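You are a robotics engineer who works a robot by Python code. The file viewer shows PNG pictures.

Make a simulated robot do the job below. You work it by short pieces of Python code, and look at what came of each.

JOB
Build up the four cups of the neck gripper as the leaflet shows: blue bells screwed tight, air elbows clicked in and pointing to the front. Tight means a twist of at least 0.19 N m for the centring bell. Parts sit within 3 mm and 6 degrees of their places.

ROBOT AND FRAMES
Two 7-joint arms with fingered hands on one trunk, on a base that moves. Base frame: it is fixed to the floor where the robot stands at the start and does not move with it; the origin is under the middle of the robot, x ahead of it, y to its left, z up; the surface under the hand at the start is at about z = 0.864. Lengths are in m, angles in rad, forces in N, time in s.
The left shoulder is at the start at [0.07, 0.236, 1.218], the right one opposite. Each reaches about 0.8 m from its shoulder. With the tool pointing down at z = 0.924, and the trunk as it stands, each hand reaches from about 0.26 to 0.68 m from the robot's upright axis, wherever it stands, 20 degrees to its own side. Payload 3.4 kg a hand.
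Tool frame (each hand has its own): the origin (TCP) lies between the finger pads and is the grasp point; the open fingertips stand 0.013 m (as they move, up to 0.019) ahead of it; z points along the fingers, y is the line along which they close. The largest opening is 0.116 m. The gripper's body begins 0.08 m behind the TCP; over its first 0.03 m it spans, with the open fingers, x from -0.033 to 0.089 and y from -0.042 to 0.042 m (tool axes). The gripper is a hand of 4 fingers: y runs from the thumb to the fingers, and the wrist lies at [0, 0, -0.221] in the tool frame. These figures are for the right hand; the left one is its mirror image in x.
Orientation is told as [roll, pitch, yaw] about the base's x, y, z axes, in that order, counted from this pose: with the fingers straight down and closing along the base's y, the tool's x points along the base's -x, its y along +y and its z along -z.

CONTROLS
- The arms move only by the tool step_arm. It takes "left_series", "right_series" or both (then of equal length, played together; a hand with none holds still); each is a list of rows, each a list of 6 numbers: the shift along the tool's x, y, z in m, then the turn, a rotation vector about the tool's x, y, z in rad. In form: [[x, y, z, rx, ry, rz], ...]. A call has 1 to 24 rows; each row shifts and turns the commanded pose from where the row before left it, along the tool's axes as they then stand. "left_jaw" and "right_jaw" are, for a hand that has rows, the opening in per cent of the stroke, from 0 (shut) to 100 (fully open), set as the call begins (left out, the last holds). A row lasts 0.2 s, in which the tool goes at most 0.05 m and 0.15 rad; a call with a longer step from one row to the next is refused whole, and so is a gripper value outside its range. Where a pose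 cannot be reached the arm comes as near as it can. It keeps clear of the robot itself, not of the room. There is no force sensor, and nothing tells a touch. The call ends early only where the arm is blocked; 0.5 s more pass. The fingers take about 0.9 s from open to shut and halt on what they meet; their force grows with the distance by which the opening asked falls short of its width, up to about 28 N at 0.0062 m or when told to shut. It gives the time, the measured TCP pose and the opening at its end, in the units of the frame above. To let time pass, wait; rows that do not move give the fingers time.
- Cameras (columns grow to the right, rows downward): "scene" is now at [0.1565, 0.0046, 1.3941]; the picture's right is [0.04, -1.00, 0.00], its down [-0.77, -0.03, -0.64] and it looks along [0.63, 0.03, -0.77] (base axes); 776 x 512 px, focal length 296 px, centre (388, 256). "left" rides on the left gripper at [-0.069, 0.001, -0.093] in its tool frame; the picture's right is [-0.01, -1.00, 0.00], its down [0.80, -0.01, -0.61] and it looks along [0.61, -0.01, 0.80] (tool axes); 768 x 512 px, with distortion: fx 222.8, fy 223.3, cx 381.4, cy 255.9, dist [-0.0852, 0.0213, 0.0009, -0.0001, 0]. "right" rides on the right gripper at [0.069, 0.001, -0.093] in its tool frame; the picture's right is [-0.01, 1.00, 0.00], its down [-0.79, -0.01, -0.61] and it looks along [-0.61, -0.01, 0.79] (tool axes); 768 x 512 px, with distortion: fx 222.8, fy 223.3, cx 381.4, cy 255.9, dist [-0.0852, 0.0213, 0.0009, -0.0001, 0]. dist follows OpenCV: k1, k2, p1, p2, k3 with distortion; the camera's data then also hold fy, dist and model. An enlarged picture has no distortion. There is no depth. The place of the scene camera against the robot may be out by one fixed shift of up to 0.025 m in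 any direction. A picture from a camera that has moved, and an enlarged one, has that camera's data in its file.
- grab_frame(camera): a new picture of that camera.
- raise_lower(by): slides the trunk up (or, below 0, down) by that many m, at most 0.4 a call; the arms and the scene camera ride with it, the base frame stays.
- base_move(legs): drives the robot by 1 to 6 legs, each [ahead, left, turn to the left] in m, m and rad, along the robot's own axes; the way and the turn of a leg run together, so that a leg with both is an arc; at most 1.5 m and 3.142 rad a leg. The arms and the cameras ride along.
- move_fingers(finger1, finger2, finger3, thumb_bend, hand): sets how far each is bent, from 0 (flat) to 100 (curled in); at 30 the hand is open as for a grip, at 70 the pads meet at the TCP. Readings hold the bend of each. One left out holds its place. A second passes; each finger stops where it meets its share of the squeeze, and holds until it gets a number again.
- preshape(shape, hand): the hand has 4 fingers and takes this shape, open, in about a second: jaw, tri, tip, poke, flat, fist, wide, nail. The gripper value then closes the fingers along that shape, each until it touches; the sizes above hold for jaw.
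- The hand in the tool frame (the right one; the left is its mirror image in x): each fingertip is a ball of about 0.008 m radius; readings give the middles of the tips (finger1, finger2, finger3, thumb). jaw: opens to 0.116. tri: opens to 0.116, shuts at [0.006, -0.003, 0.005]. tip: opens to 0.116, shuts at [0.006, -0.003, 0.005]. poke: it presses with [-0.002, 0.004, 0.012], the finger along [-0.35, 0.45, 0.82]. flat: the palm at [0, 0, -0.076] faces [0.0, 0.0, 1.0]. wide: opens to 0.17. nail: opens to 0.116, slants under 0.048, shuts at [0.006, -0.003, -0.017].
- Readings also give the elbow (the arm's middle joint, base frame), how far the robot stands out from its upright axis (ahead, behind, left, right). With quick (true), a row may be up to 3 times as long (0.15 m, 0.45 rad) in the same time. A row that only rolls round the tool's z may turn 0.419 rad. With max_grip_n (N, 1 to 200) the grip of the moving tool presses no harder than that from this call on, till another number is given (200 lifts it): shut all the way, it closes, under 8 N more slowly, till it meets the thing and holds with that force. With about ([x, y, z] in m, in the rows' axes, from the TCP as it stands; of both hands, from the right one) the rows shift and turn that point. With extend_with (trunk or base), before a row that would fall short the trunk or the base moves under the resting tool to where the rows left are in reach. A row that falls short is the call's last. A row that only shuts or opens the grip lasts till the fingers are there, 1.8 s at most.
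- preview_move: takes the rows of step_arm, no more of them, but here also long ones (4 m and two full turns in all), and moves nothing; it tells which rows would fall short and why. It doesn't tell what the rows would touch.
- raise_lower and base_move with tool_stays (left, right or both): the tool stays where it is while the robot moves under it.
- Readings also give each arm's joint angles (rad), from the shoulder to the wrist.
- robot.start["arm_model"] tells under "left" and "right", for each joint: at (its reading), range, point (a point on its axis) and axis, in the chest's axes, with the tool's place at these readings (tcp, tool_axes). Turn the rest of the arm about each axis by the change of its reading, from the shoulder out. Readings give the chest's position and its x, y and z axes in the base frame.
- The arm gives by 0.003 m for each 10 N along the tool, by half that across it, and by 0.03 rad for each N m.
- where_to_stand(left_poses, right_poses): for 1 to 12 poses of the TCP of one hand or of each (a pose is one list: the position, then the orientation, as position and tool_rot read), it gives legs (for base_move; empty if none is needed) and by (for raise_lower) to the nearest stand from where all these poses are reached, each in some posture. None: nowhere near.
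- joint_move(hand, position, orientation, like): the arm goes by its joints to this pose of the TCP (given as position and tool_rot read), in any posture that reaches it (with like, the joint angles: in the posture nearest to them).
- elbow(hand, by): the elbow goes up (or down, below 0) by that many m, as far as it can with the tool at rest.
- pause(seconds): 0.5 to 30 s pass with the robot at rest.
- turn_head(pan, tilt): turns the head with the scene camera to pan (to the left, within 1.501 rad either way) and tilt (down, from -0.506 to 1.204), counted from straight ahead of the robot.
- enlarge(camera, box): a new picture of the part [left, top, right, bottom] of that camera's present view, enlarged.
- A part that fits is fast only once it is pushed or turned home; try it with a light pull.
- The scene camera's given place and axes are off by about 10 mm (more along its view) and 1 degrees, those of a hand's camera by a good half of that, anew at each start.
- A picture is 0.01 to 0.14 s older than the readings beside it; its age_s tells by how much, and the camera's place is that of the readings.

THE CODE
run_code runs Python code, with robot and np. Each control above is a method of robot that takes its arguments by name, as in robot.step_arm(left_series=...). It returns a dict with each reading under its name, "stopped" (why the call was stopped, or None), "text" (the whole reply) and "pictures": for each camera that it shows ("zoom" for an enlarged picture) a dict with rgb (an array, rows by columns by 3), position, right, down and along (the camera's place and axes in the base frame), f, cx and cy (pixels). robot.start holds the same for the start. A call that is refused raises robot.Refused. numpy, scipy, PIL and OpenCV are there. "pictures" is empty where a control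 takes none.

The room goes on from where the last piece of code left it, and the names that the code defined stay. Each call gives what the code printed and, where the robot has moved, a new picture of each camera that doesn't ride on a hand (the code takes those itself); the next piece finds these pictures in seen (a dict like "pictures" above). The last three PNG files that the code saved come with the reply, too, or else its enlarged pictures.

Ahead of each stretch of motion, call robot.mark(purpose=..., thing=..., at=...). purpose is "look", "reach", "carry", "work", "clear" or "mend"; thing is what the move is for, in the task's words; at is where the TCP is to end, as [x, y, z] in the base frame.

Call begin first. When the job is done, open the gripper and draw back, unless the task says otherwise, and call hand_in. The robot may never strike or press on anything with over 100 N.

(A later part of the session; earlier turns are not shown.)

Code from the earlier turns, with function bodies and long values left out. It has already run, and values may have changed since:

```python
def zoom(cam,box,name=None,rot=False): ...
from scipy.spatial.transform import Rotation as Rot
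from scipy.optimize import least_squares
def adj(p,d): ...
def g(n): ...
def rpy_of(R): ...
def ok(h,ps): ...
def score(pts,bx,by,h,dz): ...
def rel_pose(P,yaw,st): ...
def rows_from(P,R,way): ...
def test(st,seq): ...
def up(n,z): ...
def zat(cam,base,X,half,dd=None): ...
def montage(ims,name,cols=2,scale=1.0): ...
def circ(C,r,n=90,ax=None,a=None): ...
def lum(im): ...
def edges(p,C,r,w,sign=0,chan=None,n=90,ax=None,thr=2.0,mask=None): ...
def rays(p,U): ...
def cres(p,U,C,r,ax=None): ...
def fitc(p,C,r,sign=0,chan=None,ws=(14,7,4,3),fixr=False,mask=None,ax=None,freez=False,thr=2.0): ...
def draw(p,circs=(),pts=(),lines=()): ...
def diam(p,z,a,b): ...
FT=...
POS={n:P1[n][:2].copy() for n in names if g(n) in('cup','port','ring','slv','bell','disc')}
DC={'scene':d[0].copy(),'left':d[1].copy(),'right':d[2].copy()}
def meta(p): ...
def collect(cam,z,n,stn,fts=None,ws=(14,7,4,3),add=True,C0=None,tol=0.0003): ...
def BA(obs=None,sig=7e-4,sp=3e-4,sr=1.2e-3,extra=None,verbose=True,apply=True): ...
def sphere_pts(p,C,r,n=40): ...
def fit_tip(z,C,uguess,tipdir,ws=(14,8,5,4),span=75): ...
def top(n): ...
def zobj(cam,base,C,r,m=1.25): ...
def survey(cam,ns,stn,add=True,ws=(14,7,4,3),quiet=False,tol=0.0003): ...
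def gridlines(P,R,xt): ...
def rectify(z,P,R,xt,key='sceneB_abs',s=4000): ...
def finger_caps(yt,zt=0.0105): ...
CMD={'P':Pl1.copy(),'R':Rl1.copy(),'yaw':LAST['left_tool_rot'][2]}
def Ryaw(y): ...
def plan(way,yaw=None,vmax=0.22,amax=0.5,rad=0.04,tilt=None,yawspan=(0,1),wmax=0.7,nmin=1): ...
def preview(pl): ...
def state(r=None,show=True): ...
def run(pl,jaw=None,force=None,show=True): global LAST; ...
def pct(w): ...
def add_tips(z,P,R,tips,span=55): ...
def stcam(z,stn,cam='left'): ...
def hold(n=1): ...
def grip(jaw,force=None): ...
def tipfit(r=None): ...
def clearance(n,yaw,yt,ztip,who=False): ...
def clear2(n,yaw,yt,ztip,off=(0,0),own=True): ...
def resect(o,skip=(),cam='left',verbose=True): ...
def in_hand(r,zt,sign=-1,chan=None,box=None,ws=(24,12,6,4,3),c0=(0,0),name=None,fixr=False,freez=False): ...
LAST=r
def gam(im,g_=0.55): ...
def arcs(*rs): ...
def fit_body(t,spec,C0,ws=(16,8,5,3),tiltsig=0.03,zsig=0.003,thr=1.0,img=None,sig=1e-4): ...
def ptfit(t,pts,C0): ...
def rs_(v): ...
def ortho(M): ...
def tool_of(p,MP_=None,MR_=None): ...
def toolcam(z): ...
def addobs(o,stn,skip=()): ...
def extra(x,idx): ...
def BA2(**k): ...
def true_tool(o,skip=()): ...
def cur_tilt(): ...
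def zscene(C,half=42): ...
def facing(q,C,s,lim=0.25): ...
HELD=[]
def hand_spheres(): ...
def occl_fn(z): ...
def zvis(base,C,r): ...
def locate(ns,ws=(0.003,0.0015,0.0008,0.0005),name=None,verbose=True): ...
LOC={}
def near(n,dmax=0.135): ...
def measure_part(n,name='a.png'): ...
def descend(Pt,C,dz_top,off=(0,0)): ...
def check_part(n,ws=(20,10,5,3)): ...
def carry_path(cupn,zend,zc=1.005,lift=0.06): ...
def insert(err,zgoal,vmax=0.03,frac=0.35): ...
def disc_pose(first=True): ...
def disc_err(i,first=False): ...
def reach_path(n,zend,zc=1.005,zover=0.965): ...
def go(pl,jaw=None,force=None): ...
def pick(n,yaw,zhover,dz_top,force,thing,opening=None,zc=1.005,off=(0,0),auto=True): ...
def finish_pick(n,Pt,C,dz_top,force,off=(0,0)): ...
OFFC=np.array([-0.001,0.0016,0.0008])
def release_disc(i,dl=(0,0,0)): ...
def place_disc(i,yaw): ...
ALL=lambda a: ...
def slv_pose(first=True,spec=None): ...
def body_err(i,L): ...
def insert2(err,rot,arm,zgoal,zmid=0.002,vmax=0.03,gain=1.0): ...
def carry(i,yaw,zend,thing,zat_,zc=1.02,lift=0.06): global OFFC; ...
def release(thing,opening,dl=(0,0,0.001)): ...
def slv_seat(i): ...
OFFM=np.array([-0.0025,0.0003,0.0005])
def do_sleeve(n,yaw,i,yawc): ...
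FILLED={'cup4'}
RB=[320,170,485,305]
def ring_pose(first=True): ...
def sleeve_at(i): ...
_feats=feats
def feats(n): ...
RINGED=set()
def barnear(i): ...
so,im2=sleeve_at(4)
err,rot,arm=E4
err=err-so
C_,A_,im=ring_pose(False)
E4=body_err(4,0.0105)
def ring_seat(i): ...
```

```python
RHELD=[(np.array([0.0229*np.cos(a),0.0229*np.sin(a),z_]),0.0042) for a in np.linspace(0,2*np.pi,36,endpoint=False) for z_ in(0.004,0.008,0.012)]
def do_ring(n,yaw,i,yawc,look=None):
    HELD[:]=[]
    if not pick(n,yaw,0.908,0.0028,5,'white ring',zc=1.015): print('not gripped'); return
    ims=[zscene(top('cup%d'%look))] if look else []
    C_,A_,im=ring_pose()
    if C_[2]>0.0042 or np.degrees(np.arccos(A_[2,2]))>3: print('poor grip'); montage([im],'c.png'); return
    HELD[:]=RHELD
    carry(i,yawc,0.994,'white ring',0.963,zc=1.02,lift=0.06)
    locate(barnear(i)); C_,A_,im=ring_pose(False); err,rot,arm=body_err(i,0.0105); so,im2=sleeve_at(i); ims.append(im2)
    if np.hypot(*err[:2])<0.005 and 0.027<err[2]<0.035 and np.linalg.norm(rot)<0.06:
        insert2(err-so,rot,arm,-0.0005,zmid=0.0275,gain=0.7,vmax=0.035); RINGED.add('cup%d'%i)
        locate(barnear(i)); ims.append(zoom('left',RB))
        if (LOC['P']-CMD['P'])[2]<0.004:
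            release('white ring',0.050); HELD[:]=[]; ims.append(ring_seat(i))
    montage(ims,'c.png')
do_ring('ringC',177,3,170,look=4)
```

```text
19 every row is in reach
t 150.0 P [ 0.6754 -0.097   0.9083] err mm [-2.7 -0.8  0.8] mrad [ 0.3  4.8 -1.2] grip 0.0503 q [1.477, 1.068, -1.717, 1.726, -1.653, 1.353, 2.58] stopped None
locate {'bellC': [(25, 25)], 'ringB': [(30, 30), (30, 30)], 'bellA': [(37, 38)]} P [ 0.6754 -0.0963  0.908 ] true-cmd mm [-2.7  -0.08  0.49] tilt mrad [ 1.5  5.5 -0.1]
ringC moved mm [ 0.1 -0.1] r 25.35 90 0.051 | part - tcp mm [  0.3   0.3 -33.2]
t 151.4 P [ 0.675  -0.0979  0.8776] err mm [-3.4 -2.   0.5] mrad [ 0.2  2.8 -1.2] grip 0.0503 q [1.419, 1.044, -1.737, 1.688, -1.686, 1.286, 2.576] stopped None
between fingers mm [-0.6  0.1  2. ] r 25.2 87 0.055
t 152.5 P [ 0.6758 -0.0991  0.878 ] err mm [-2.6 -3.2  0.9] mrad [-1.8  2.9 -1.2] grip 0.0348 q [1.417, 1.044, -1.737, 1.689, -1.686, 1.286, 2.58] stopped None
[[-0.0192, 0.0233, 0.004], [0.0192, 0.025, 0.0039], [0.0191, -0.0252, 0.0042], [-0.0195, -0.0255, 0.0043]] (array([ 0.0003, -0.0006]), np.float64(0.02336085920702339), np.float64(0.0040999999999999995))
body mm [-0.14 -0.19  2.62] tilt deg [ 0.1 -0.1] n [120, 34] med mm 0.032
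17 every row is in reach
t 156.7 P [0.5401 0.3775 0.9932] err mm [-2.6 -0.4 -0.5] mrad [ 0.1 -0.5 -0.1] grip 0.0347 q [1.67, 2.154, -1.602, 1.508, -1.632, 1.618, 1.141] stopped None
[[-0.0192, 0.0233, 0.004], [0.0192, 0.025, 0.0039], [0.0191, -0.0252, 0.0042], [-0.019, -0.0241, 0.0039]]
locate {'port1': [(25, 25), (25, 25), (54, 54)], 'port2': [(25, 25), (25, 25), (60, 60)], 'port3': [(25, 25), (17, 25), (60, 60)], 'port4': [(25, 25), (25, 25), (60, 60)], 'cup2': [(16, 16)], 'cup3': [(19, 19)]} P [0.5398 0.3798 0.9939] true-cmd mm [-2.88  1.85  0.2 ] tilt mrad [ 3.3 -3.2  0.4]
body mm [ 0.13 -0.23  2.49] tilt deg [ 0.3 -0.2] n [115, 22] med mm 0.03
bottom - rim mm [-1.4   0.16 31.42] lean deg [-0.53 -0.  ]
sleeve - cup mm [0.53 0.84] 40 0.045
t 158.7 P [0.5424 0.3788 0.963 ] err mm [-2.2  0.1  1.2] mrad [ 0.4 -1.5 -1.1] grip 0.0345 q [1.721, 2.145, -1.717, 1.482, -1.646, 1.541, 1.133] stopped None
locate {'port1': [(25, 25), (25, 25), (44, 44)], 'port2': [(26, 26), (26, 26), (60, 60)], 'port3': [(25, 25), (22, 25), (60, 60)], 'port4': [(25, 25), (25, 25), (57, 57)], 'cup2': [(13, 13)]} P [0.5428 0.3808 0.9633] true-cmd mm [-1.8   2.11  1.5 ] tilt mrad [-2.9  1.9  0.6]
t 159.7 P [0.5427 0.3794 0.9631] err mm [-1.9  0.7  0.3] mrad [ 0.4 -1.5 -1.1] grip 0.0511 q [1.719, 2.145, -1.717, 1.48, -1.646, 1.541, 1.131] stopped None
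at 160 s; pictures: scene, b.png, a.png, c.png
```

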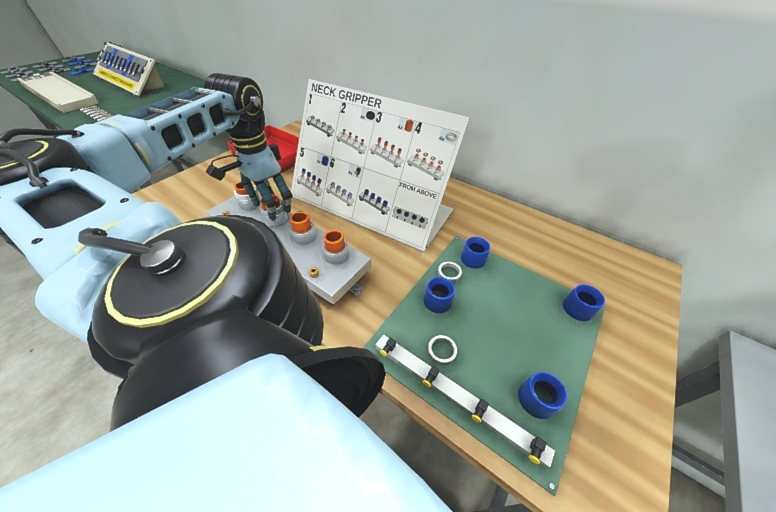

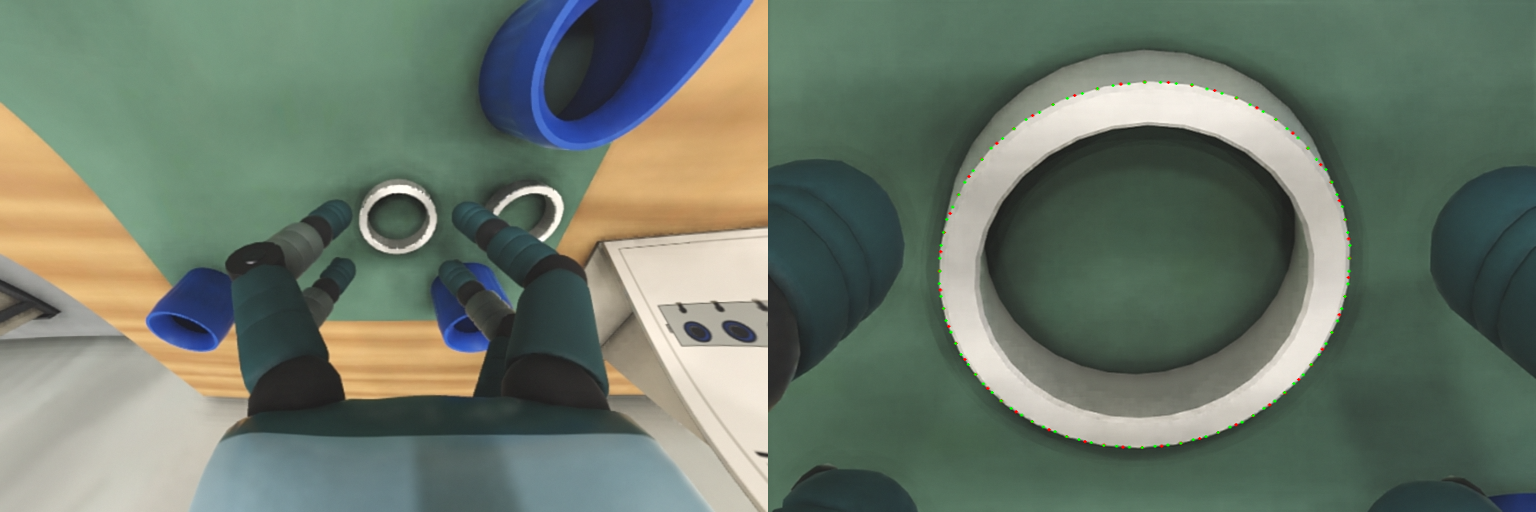

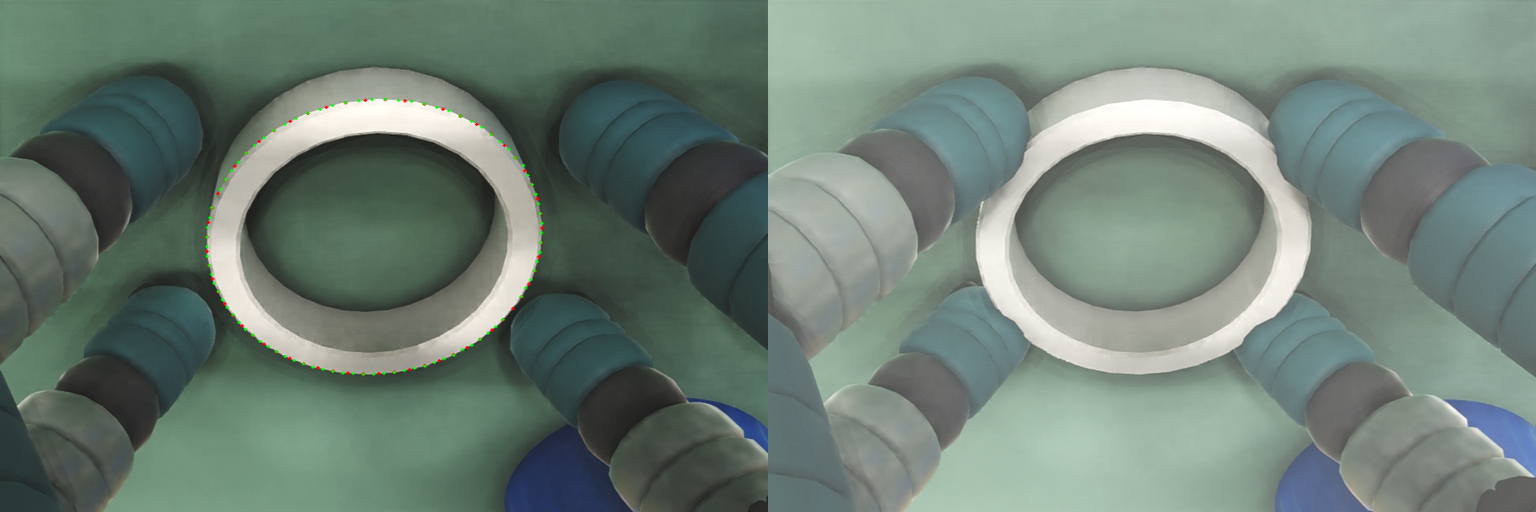

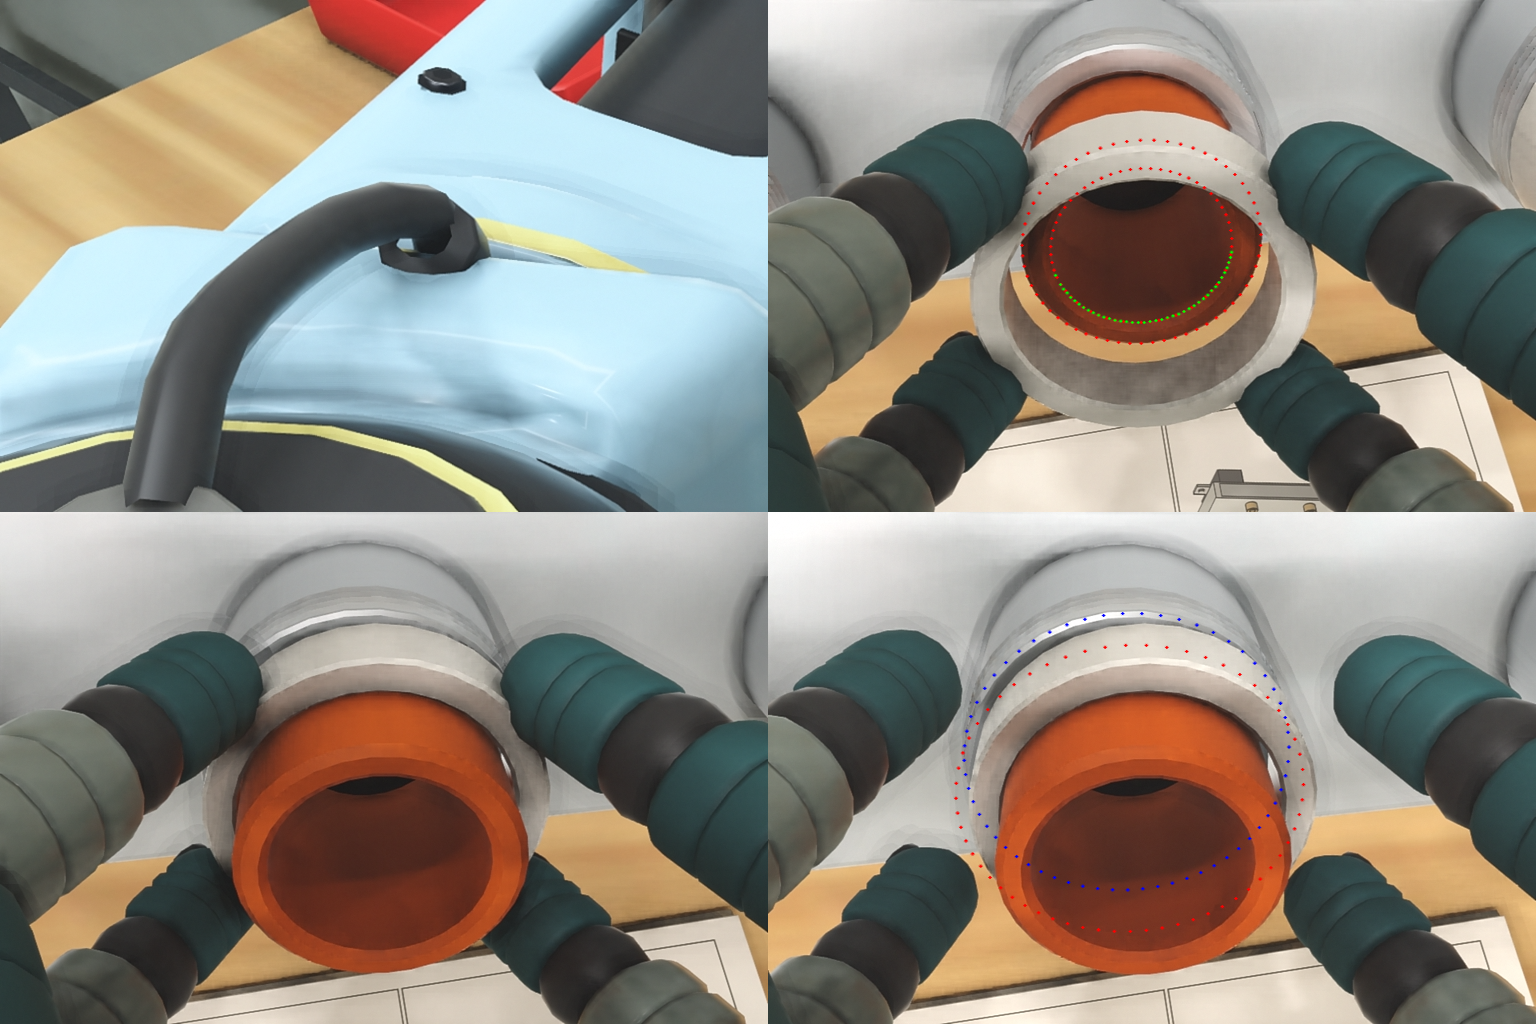

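```python
def ring_off(i,show=True):
    c=top('cup%d'%i); z=zvis(LOC['base'],c+[0,0,0.0105],0.027); q=adj(z,DC['left']+LOC['v']); free=occl_fn(z); Cc=c+[0,0,0.0105]
    fm=facing(q,Cc,-1,-0.05)
    C,rr,U,e=fitc(q,Cc,0.02033,1,chan=[0,0,1],ws=(20,10,5,3),mask=lambda X,U:free(U) and fm(X,U),fixr=True)
    print('ring',i,'offset mm',np.round((C-Cc)[:2]*1e3,2),len(U),round(e*1e3,3))
    return (C-Cc)[:2],draw(q,[(C,0.02033),(C,0.0254),(C-[0,0,0.0103],0.0254,(0,0,255))],U)
o3_,i3=ring_off(3); o4_,i4=ring_off(4)
montage([i3,i4,zscene(top('cup3'))],'a.png')
```

```text
ring 3 offset mm [1.76 1.14] 34 0.136
ring 4 offset mm [1.16 1.14] 28 0.12
at 160 s; pictures: a.png
```

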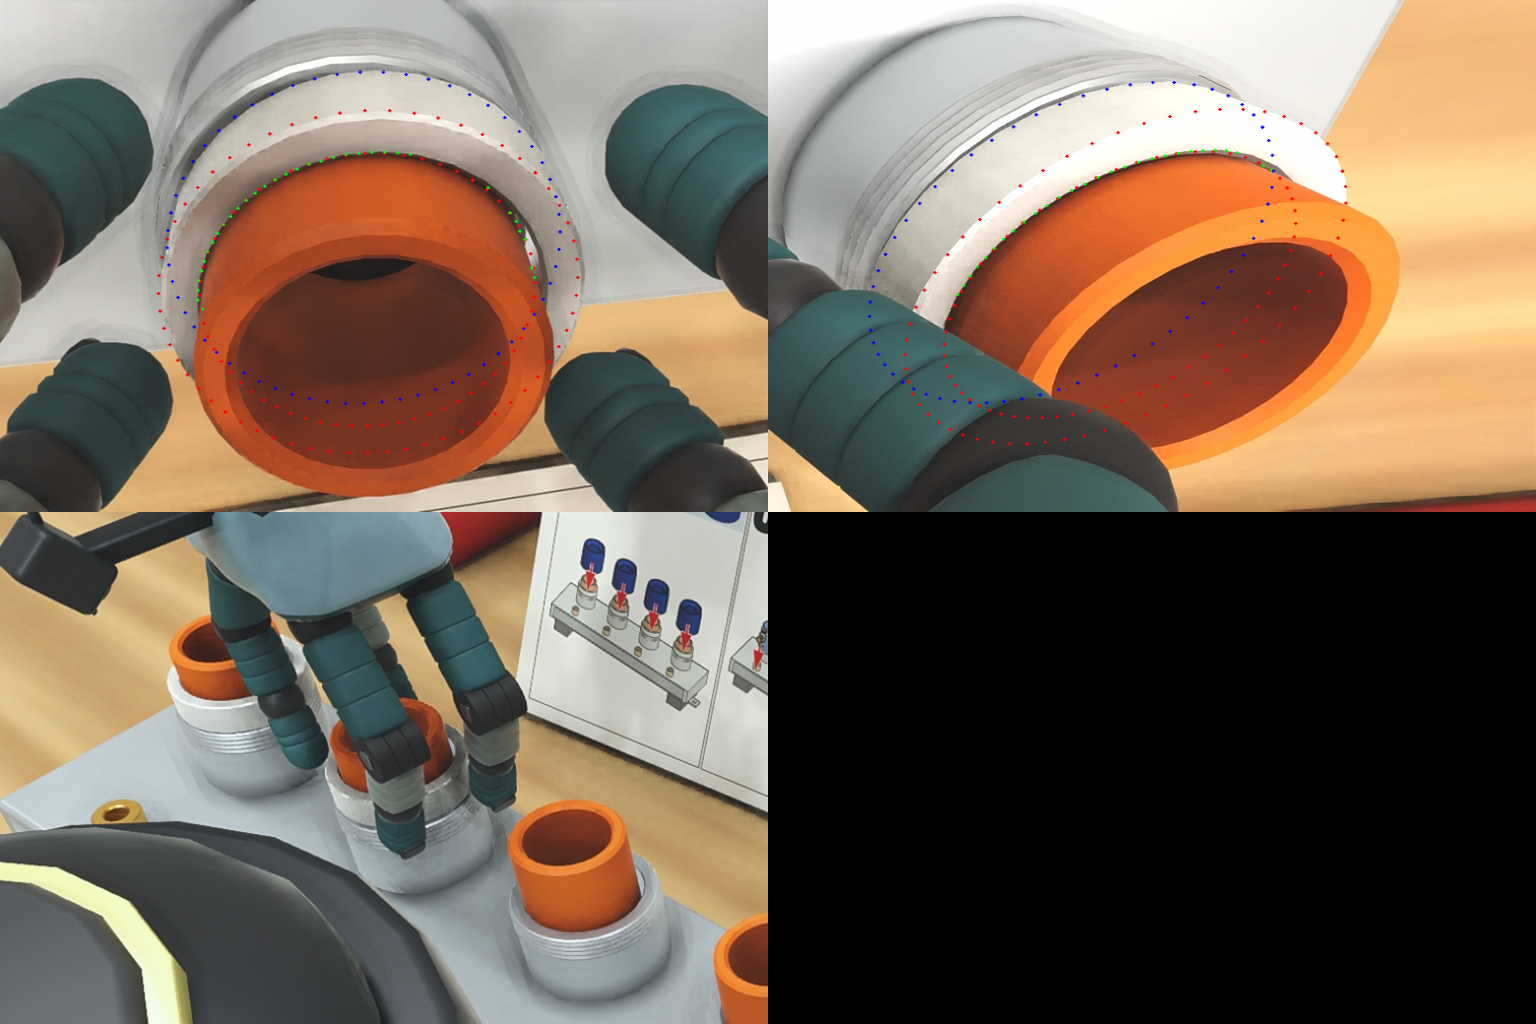

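```python
ROFF={3:np.array([0.0015,0.0013]),4:np.array([0.0008,0.0009])}
def insert3(err,rot,arm,pts,vmax=0.03,gain=0.7,yaw_total=0):
    """pts: list of (x,y,z) for the part's bottom relative to the rim centre; the first is the line-up point"""
    p0=CMD['P'].copy(); rot=rot*gain; sh=np.cross(rot,arm); sh[2]=0; t0=cur_tilt(); y=CMD['yaw']
    W=[p0+np.array(p)-err-sh for p in pts]
    R1=Rot.from_rotvec(t0+rot).as_matrix()@Ryaw(y); Rm=Rot.from_rotvec(t0+rot*0.6).as_matrix()@Ryaw(y)
    if W[0][2]>p0[2]: W[0][2]=p0[2]
    pl=[(p0+(W[0]-p0)*0.6,Rm,y),(W[0],R1,y)]
    zs=np.array([w[2] for w in W]); n=max(1,int(np.ceil((zs[0]-zs[-1])/(vmax*0.2)*1.3)))
    for k in range(1,n+1):
        u=k/n; z_=zs[0]+(zs[-1]-zs[0])*(0.5*u+0.5*u*u*(3-2*u))
        pl.append((np.array([np.interp(-z_,-zs,[w[j] for w in W]) for j in(0,1)]+[z_]),R1,y))
    return run(pl)
def do_ring(n,yaw,i,yawc):
    HELD[:]=[]
    if not pick(n,yaw,0.908,0.0028,5,'white ring',zc=1.015): print('not gripped'); return
    ims=[]; C_,A_,im=ring_pose()
    if C_[2]>0.0042 or np.degrees(np.arccos(A_[2,2]))>3: print('poor grip'); montage([im],'c.png'); return
    HELD[:]=RHELD
    carry(i,yawc,0.994,'white ring',0.963,zc=1.02,lift=0.06)
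    locate(barnear(i)); C_,A_,im=ring_pose(False); err,rot,arm=body_err(i,0.0105); so,im2=sleeve_at(i); ims.append(im2)
    if np.hypot(*err[:2])<0.005 and 0.027<err[2]<0.035 and np.linalg.norm(rot)<0.06:
        insert3(err,rot,arm,[(so[0]*0.7,so[1]*0.7,0.0275),(so[0]*0.7,so[1]*0.7,0.02),(0,0,0.008),(0,0,-0.0003)],vmax=0.035); RINGED.add('cup%d'%i)
        locate(barnear(i)); ims.append(zoom('left',RB)); body_err(i,0.0105)
        if (LOC['P']-CMD['P'])[2]<0.004:
            release('white ring',0.050); HELD[:]=[]; ims.append(ring_seat(i)); ROFF[i],im=ring_off(i); ims.append(im)
    montage(ims,'c.png')
do_ring('ringB',171,2,165)
```

```text
16 every row is in reach
t 163.5 P [ 0.6773 -0.0107  0.9067] err mm [-2.4  0.4 -0.8] mrad [-5.  -0.7 -2.5] grip 0.0504 q [1.466, 1.297, -1.726, 1.768, -1.651, 1.323, 2.29] stopped None
locate {'bellC': [(46, 46)], 'bellA': [(33, 42)]} P [ 0.6779 -0.0107  0.9072] true-cmd mm [-1.79  0.45 -0.29] tilt mrad [ 0.6  1.9 -0.4]
ringB moved mm [0.1 0. ] r 25.35 85 0.045 | part - tcp mm [ -0.7  -0.1 -32.4]
t 164.8 P [ 0.6769 -0.0116  0.8781] err mm [-2.2 -0.3  0.2] mrad [-4.8  0.3 -2.5] grip 0.0504 q [1.408, 1.271, -1.749, 1.735, -1.677, 1.25, 2.292] stopped None
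between fingers mm [0.7 0.3 3.1] r 25.47 82 0.048
t 166.2 P [ 0.677  -0.0117  0.8782] err mm [-2.1 -0.4  0.3] mrad [-5.  -0.7 -2.5] grip 0.0341 q [1.408, 1.271, -1.747, 1.735, -1.679, 1.248, 2.292] stopped None
[[-0.019, 0.0252, 0.0044], [0.0186, 0.0252, 0.0044], [0.0183, -0.0249, 0.0051], [-0.0175, -0.0258, 0.0054]] (array([-0.0002,  0.0002]), np.float64(0.023243358113980275), np.float64(0.004825))
body mm [0.28 0.45 2.79] tilt deg [-0.1 -0.2] n [120, 34] med mm 0.03
13 every row is in reach
t 169.5 P [0.5373 0.2851 0.9943] err mm [-3.2  1.5  1.1] mrad [-0.8 -0.6 -0.8] grip 0.0346 q [1.721, 2.232, -1.646, 1.885, -1.648, 1.639, 1.356] stopped None
[[-0.0184, 0.0241, 0.0044], [0.0189, 0.0251, 0.0045], [0.0193, -0.0233, 0.0035], [-0.0186, -0.0241, 0.0037]]
locate {'port1': [(25, 25), (25, 25), (60, 60)], 'port2': [(25, 25), (19, 25), (60, 60)], 'port3': [(25, 25), (25, 25), (60, 60)], 'port4': [(14, 14), (20, 20), (43, 43)], 'cup1': [(13, 13)], 'cup2': [(17, 17)]} P [0.5374 0.2864 0.9936] true-cmd mm [-3.05  2.86  0.44] tilt mrad [ 2.2 -0.7  1.1]
body mm [0.39 0.44 2.39] tilt deg [-0.2  0. ] n [115, 29] med mm 0.031
bottom - rim mm [-1.98  0.83 31.25] lean deg [0.03 0.01]
sleeve - cup mm [-0.33  0.32] 40 0.057
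t 172.5 P [0.5401 0.2829 0.9614] err mm [-2.3  0.1 -0.2] mrad [-0.7  1.2 -0.8] grip 0.0288 q [1.73, 2.224, -1.749, 1.873, -1.681, 1.55, 1.361] stopped None
locate {'port1': [(26, 26), (26, 26), (60, 60)], 'port2': [(25, 25), (18, 25), (60, 60)], 'port3': [(25, 25), (25, 25), (57, 57)], 'cup1': [(9, 9)]} P [0.5406 0.2849 0.9617] true-cmd mm [-1.88  2.14  0.05] tilt mrad [ 2.7 -2.3  0.6]
bottom - rim mm [ 1.2  -0.71 -0.69] lean deg [-0.    0.11]
t 173.4 P [0.541  0.2829 0.962 ] err mm [-1.4  0.1 -0.6] mrad [-1.2 -0.7 -0.8] grip 0.0462 q [1.73, 2.225, -1.745, 1.876, -1.681, 1.552, 1.363] stopped None
ring 2 offset mm [ 0.32 -0.55] 33 0.095
at 173 s; pictures: scene, b.png, a.png, c.png
```

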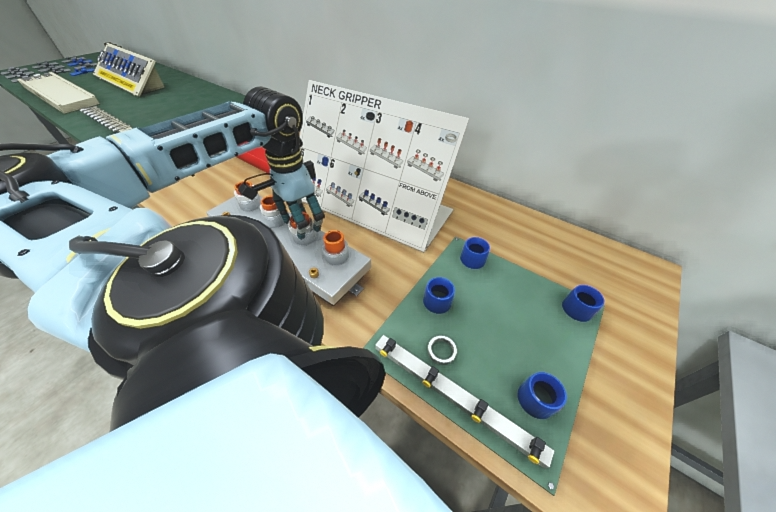

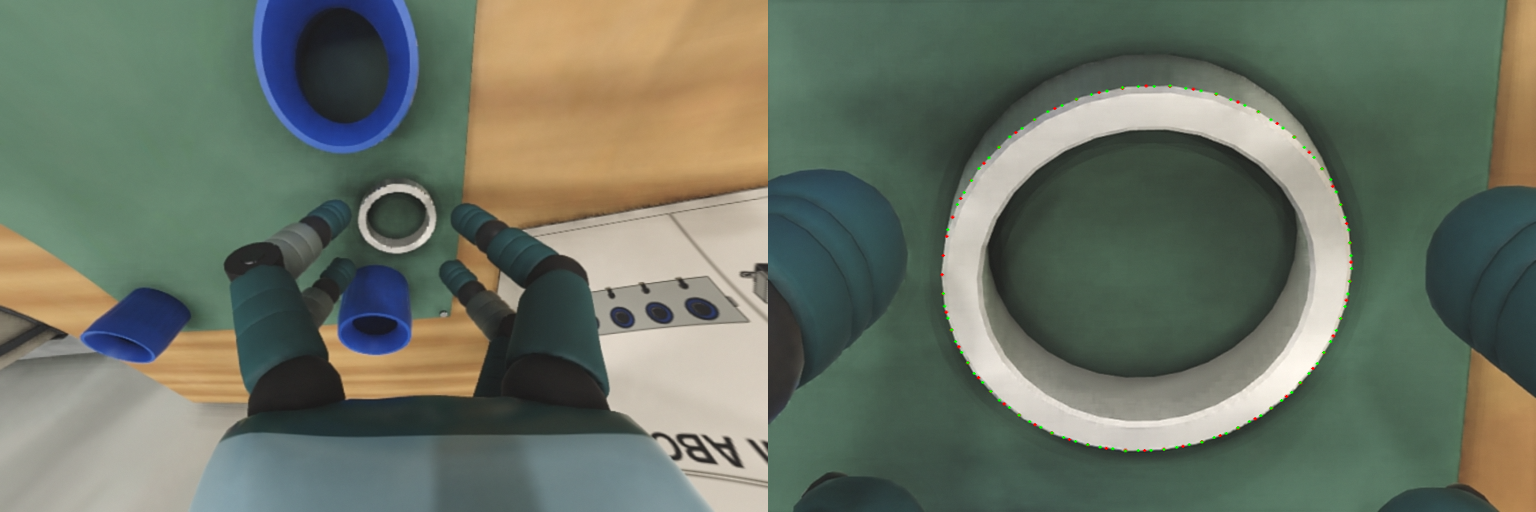

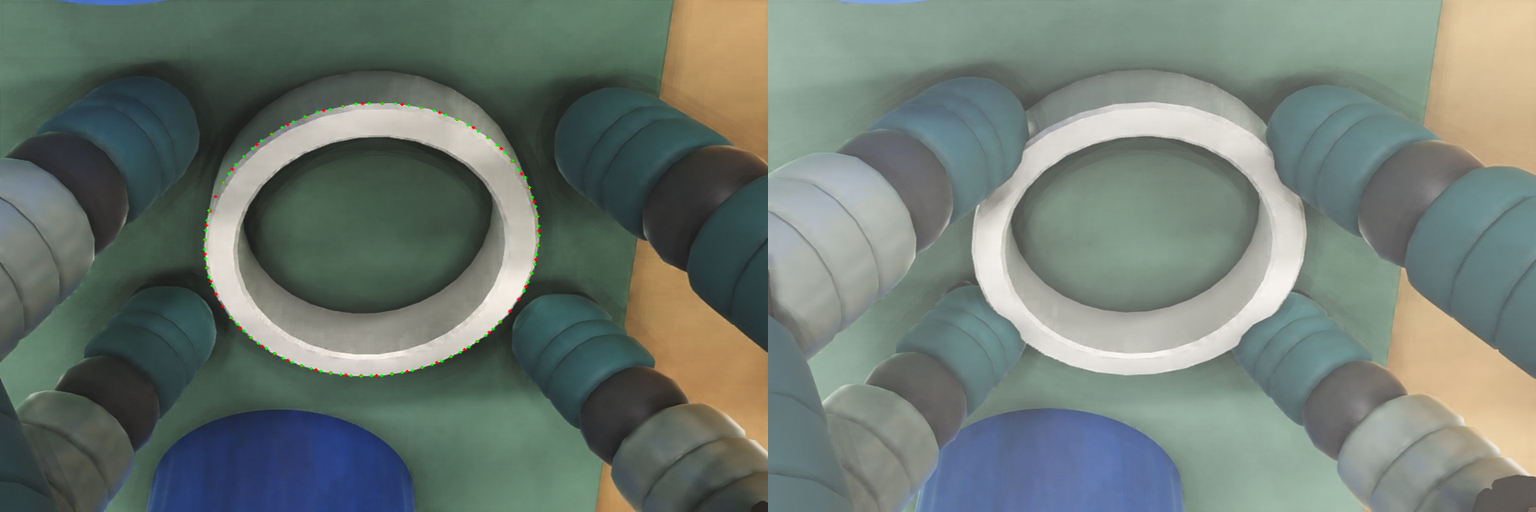

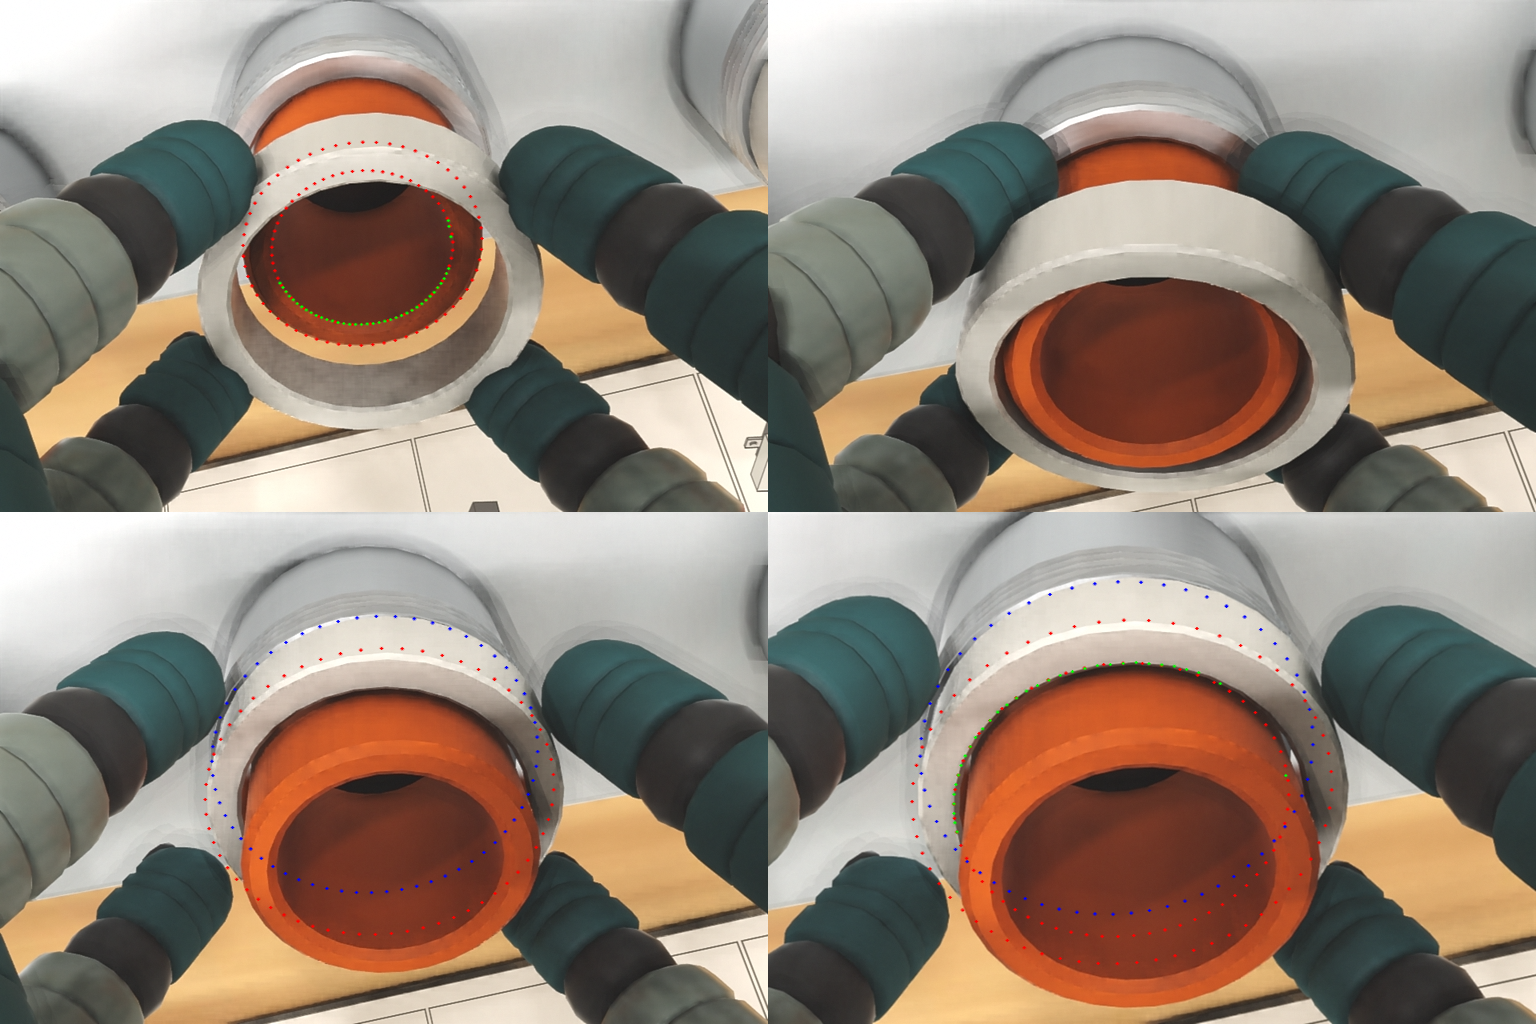

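```python
OFFS={1:np.array([-0.0018,0.0020,0.0004]),2:np.array([-0.0019,0.0019,0.0004]),3:np.array([-0.0020,0.0022,0.0004]),4:np.array([-0.0022,0.0030,0.0004])}
def shrink(err,i,k=0.75):
    dev=LOC['P']-CMD['P']-OFFS[i]; return err-k*dev
def do_ring(n,yaw,i,yawc):
    HELD[:]=[]
    if not pick(n,yaw,0.908,0.0026,5,'white ring',zc=1.015): print('not gripped'); return
    ims=[]; C_,A_,im=ring_pose()
    if C_[2]>0.0042 or np.degrees(np.arccos(A_[2,2]))>3: print('poor grip'); montage([im],'c.png'); return
    HELD[:]=RHELD
    carry(i,yawc,0.994,'white ring',0.963,zc=1.02,lift=0.06)
    locate(barnear(i)); C_,A_,im=ring_pose(False); err,rot,arm=body_err(i,0.0105); so,im2=sleeve_at(i); ims.append(im2)
    if np.hypot(*err[:2])<0.005 and 0.027<err[2]<0.035 and np.linalg.norm(rot)<0.06:
        insert3(shrink(err,i),rot,arm,[(so[0]*0.7,so[1]*0.7,0.0275),(so[0]*0.7,so[1]*0.7,0.02),(0,0,0.008),(0,0,-0.0003)],vmax=0.03); RINGED.add('cup%d'%i)
        locate(barnear(i)); ims.append(zoom('left',RB)); body_err(i,0.0105)
        if (LOC['P']-CMD['P'])[2]<0.004:
            release('white ring',0.050); HELD[:]=[]; ims.append(ring_seat(i)); ROFF[i],im=ring_off(i); ims.append(im)
    montage(ims,'c.png')
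ROFF[2]=np.array([0.0004,0.0005])
def reach_path(n,zend,zc=1.005,zover=0.965):
    p0=CMD['P'].copy(); tg=np.r_[POS[n],zend]-OFFM
    if n=='ringA': return [np.r_[p0[:2],max(zc,p0[2]+0.03)],[0.565,0.075,zc],[0.545,-0.06,0.97],[tg[0],tg[1],0.94],tg]
    return [np.r_[p0[:2],max(zc,p0[2]+0.03)],[max(0.56,min(0.6,(p0[0]+tg[0])/2)),0.075,zc],[tg[0],tg[1],zover+0.015],tg]
def carry_path(cupn,zend,zc=1.005,lift=0.06):
    p0=CMD['P'].copy(); tg=np.r_[POS[cupn],zend]-OFFC
    mid=[max(0.565,min(0.62,(p0[0]+tg[0])/2)),0.075,zc]
    way=[p0+[0,0,lift]]
    if p0[0]<0.52: way.append([0.55,-0.04,0.975])
    elif p0[1]<-0.08: way.append([max(0.56,(p0[0]*2+0.58)/3),(p0[1]+0.075)/2,max(p0[2]+lift+0.02,zc-0.02)])
    return way+[mid,[tg[0],tg[1],max(zc,zend+0.03)],tg]
do_ring('ringA',130,1,160)
```

```text
14 every row is in reach
t 177.4 P [ 0.5062 -0.082   0.9063] err mm [-2.1  1.1 -1.2] mrad [-2.2 -0.4  3.1] grip 0.0493 q [1.44, 1.361, -1.812, 2.416, -1.873, 1.351, 2.187] stopped None
locate {'bellA': [(24, 24)]} P [ 0.5058 -0.0813  0.9061] true-cmd mm [-2.57  1.81 -1.38] tilt mrad [1.1 1.4 5.1]
ringA moved mm [0.3 0.1] r 25.38 86 0.046 | part - tcp mm [  0.4  -1.5 -31.3]
t 179.0 P [ 0.5076 -0.0858  0.8797] err mm [-1.1 -1.2  0.9] mrad [-4.7  4.1  3.1] grip 0.0492 q [1.379, 1.318, -1.841, 2.365, -1.939, 1.293, 2.203] stopped None
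between fingers mm [-1.3 -0.3  5.8] r 25.62 83 0.059
t 180.3 P [ 0.5056 -0.0854  0.8788] err mm [-3.1 -0.8  0. ] mrad [-0.9 -1.9  2.1] grip 0.0345 q [1.377, 1.316, -1.845, 2.368, -1.948, 1.292, 2.208] stopped None
[[-0.019, 0.0229, 0.0053], [0.019, 0.0254, 0.0036], [0.0186, -0.0251, 0.0043], [-0.0195, -0.0248, 0.0046]] (array([ 0.0007, -0.0004]), np.float64(0.023080299160524873), np.float64(0.00445))
body mm [ 0.43 -0.35  3.34] tilt deg [-0.3  0.2] n [120, 34] med mm 0.032
12 every row is in reach
t 183.4 P [0.5377 0.1883 0.9937] err mm [-2.   0.   0.1] mrad [-1.4  0.5 -1.5] grip 0.0345 q [1.73, 2.192, -1.679, 2.164, -1.635, 1.641, 1.59] stopped None
[[-0.0195, 0.0231, 0.004], [0.019, 0.0254, 0.0036], [0.0186, -0.0251, 0.0043], [-0.0195, -0.0251, 0.0041]]
locate {'port1': [(25, 25), (12, 25), (60, 60)], 'port2': [(25, 25), (25, 25), (60, 60)], 'cup1': [(19, 19)]} P [0.5372 0.1902 0.9936] true-cmd mm [-2.5   1.87 -0.03] tilt mrad [ 1.   3.5 -0.3]
body mm [ 0.72 -0.48  3.2 ] tilt deg [-0.3 -0.1] n [115, 34] med mm 0.033
bottom - rim mm [ 0.05  0.04 30.38] lean deg [ 0.2 -0.4]
sleeve - cup mm [-0.07 -0.29] 39 0.056
t 185.6 P [0.5362 0.1885 0.9634] err mm [-2.8  0.4  0.8] mrad [-2.   4.8 -0.5] grip 0.0346 q [1.705, 2.196, -1.754, 2.162, -1.681, 1.55, 1.59] stopped None
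locate {'port1': [(25, 25), (12, 25), (60, 60)], 'port2': [(25, 25), (25, 25), (60, 60)]} P [0.5364 0.1899 0.9636] true-cmd mm [-2.59  1.8   0.96] tilt mrad [ 8.5 -3.2 -1. ]
bottom - rim mm [-0.59 -0.1   0.37] lean deg [-0.23 -0.02]
t 186.6 P [0.5366 0.1883 0.9635] err mm [-2.4  0.2 -0.1] mrad [-3.9  5.4 -0.5] grip 0.0506 q [1.703, 2.194, -1.752, 2.162, -1.679, 1.552, 1.59] stopped None
ring 1 offset mm [-0.35 -0.95] 39 0.108
at 187 s; pictures: scene, b.png, a.png, c.png
```

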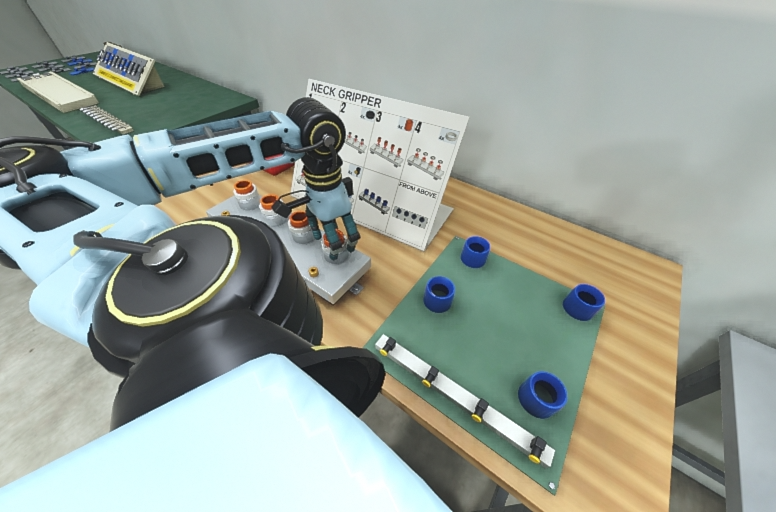

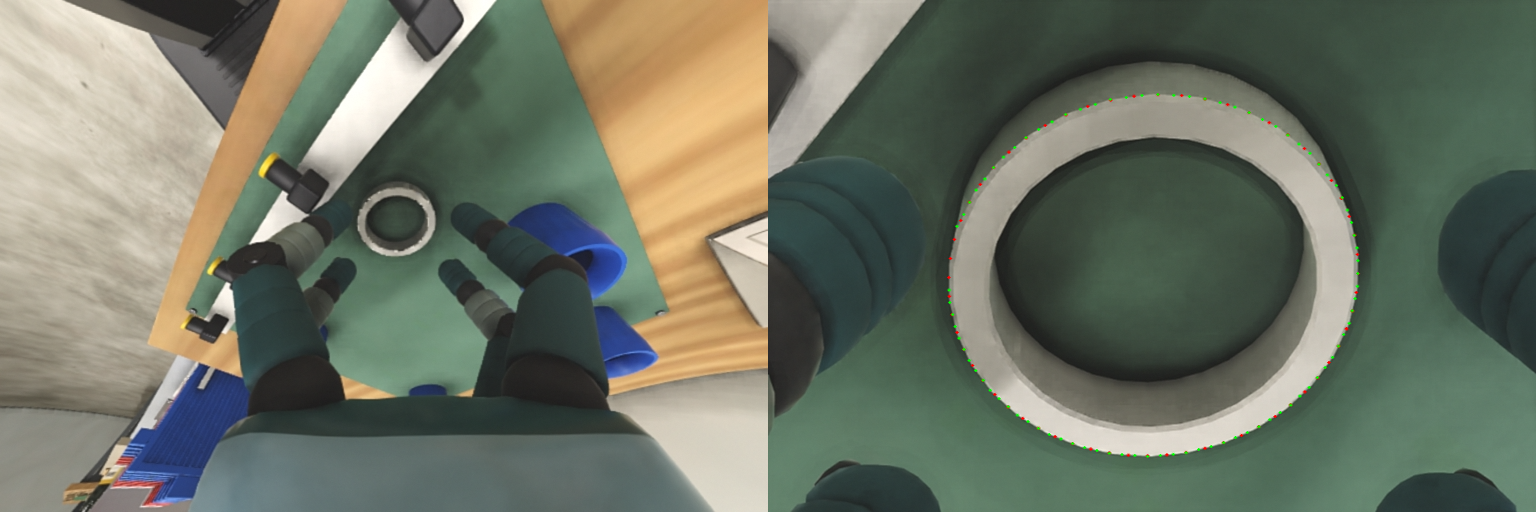

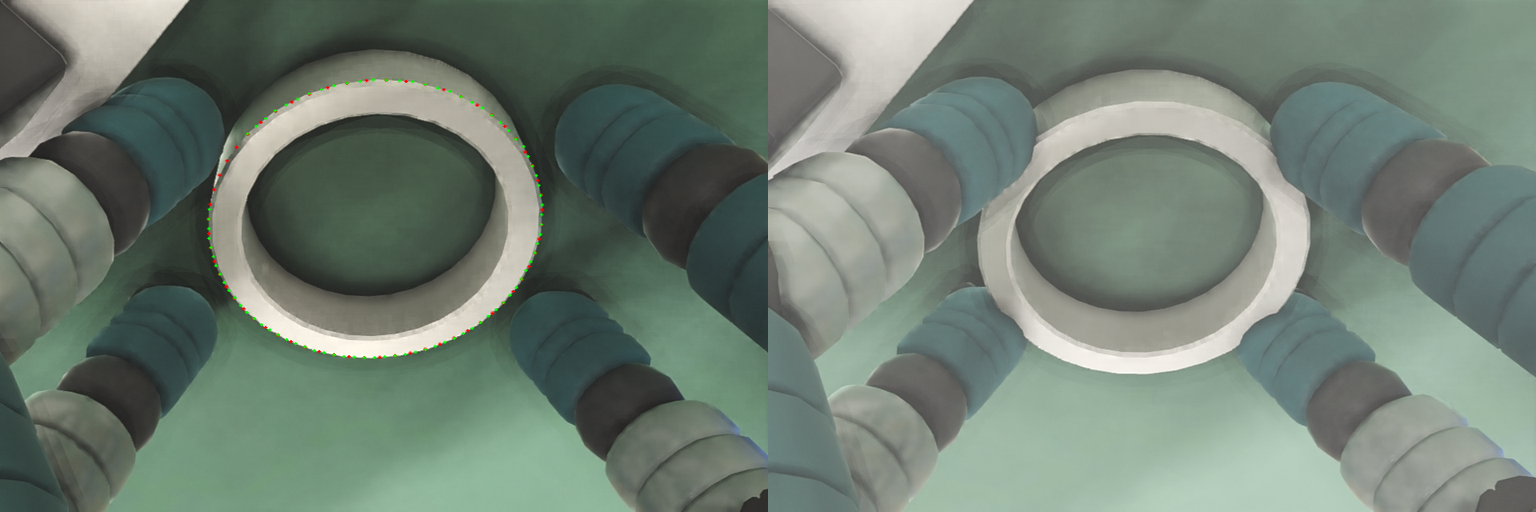

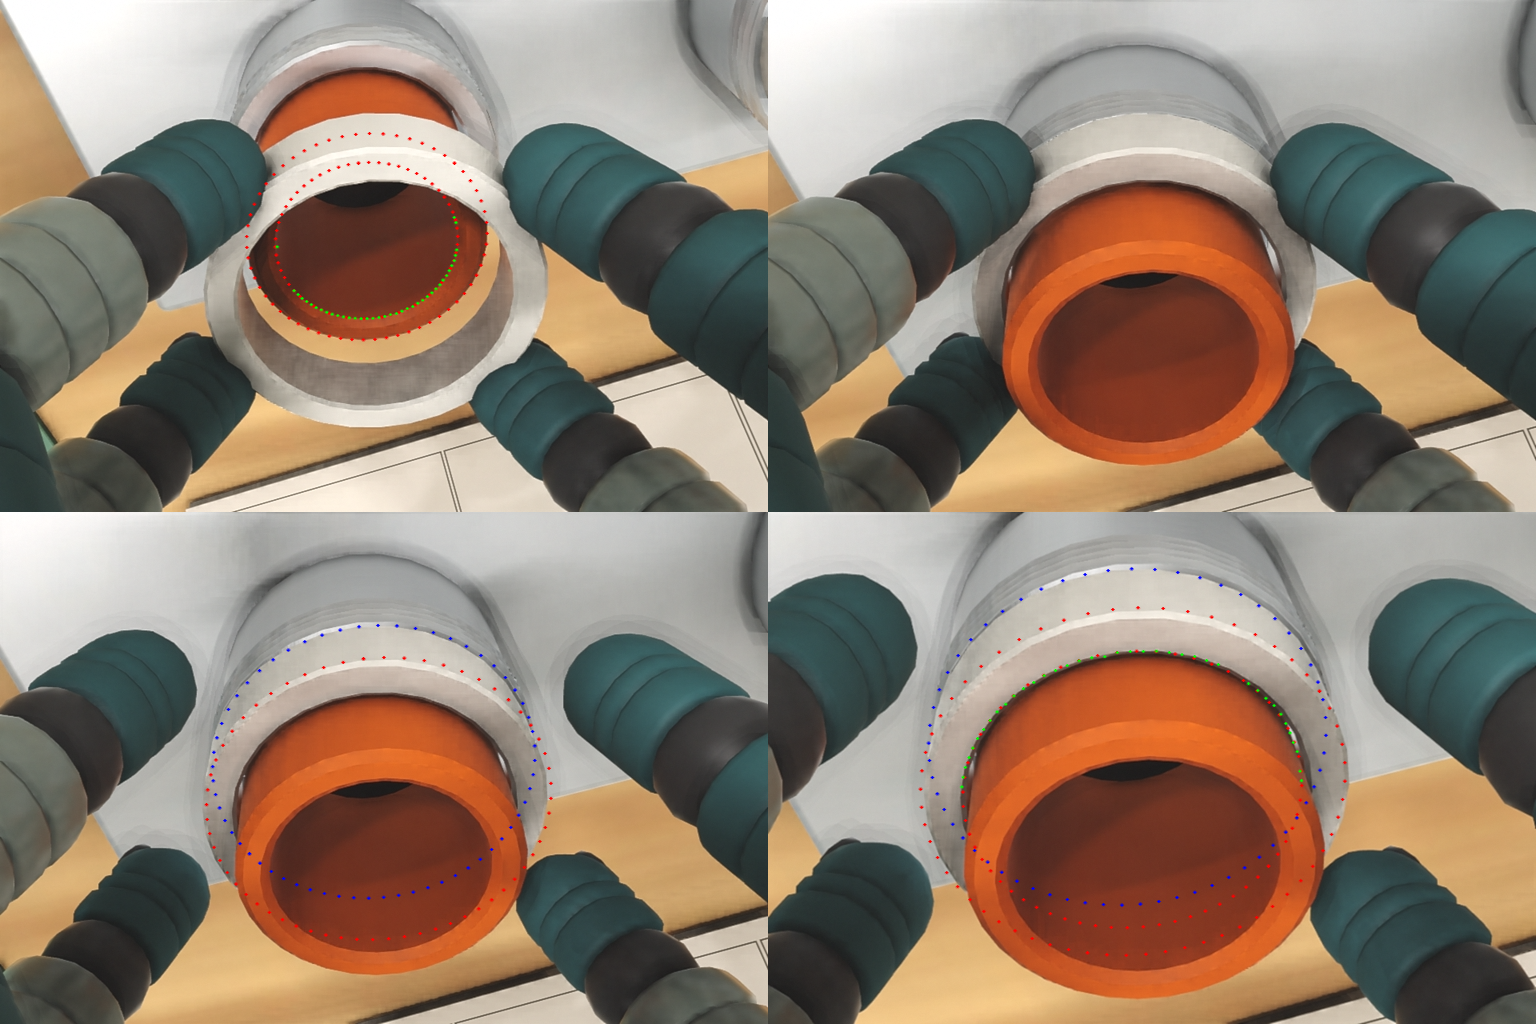

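```python
ROFF[1]=np.array([-0.0002,-0.0005])
SV={'v':np.zeros(6)}
def scene_fix(ns):
    b=robot.grab_frame(camera='scene')['pictures']['scene']; Z={n:zobj('scene',b,top(n),0.027) for n in ns}; v=SV['v'].copy()
    for w in (22,10,5,3):
        E=[]
        for n,z in Z.items():
            q=adj(z,DC['sceneB_abs']+v)
            for alts,sg,ch,fc in _feats(n):
                r,dz=alts[0]; Cc=top(n)+[0,0,dz]; U=edges(q,Cc,r,w if g(n)!='port' else min(w,12),sg,ch,n=60,thr=2.5,mask=facing(q,Cc,fc) if fc else None)
                if len(U)>3: E.append((meta(z),U,Cc,r))
        s=least_squares(lambda v:np.concatenate([cres(adj(p,DC['sceneB_abs']+v),U,C,r)/3e-4 for p,U,C,r in E]+[v/np.r_[[8e-3]*3,[8e-3]*3]]),v,loss='cauchy',x_scale=1e-3); v=s.x
    SV['v']=v; print('scene fix',v,'median mm',np.median(np.abs(s.fun))*0.3); return b,Z
b,Z=scene_fix(['bellA','bellB','bellC','bellD','port1'])
def sq(z): return adj(z,DC['sceneB_abs']+SV['v'])
ims=[]
for n in('bellC','bellD'):
    q=sq(Z[n]); ims.append(draw(q,[(top(n),0.0271),(np.r_[POS[n],0.8643],0.0305,(0,255,0)),(np.r_[POS[n],0.890],0.0305,(255,255,0))]))
ims+=[zoom('scene',[365,325,455,395]),zoom('scene',[460,390,560,480])]
montage(ims,'a.png')
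```

```text
scene fix [-0.0092 -0.0079  0.0059 -0.0006  0.0005  0.0023] median mm 0.07889066337247455
at 187 s; pictures: a.png
```

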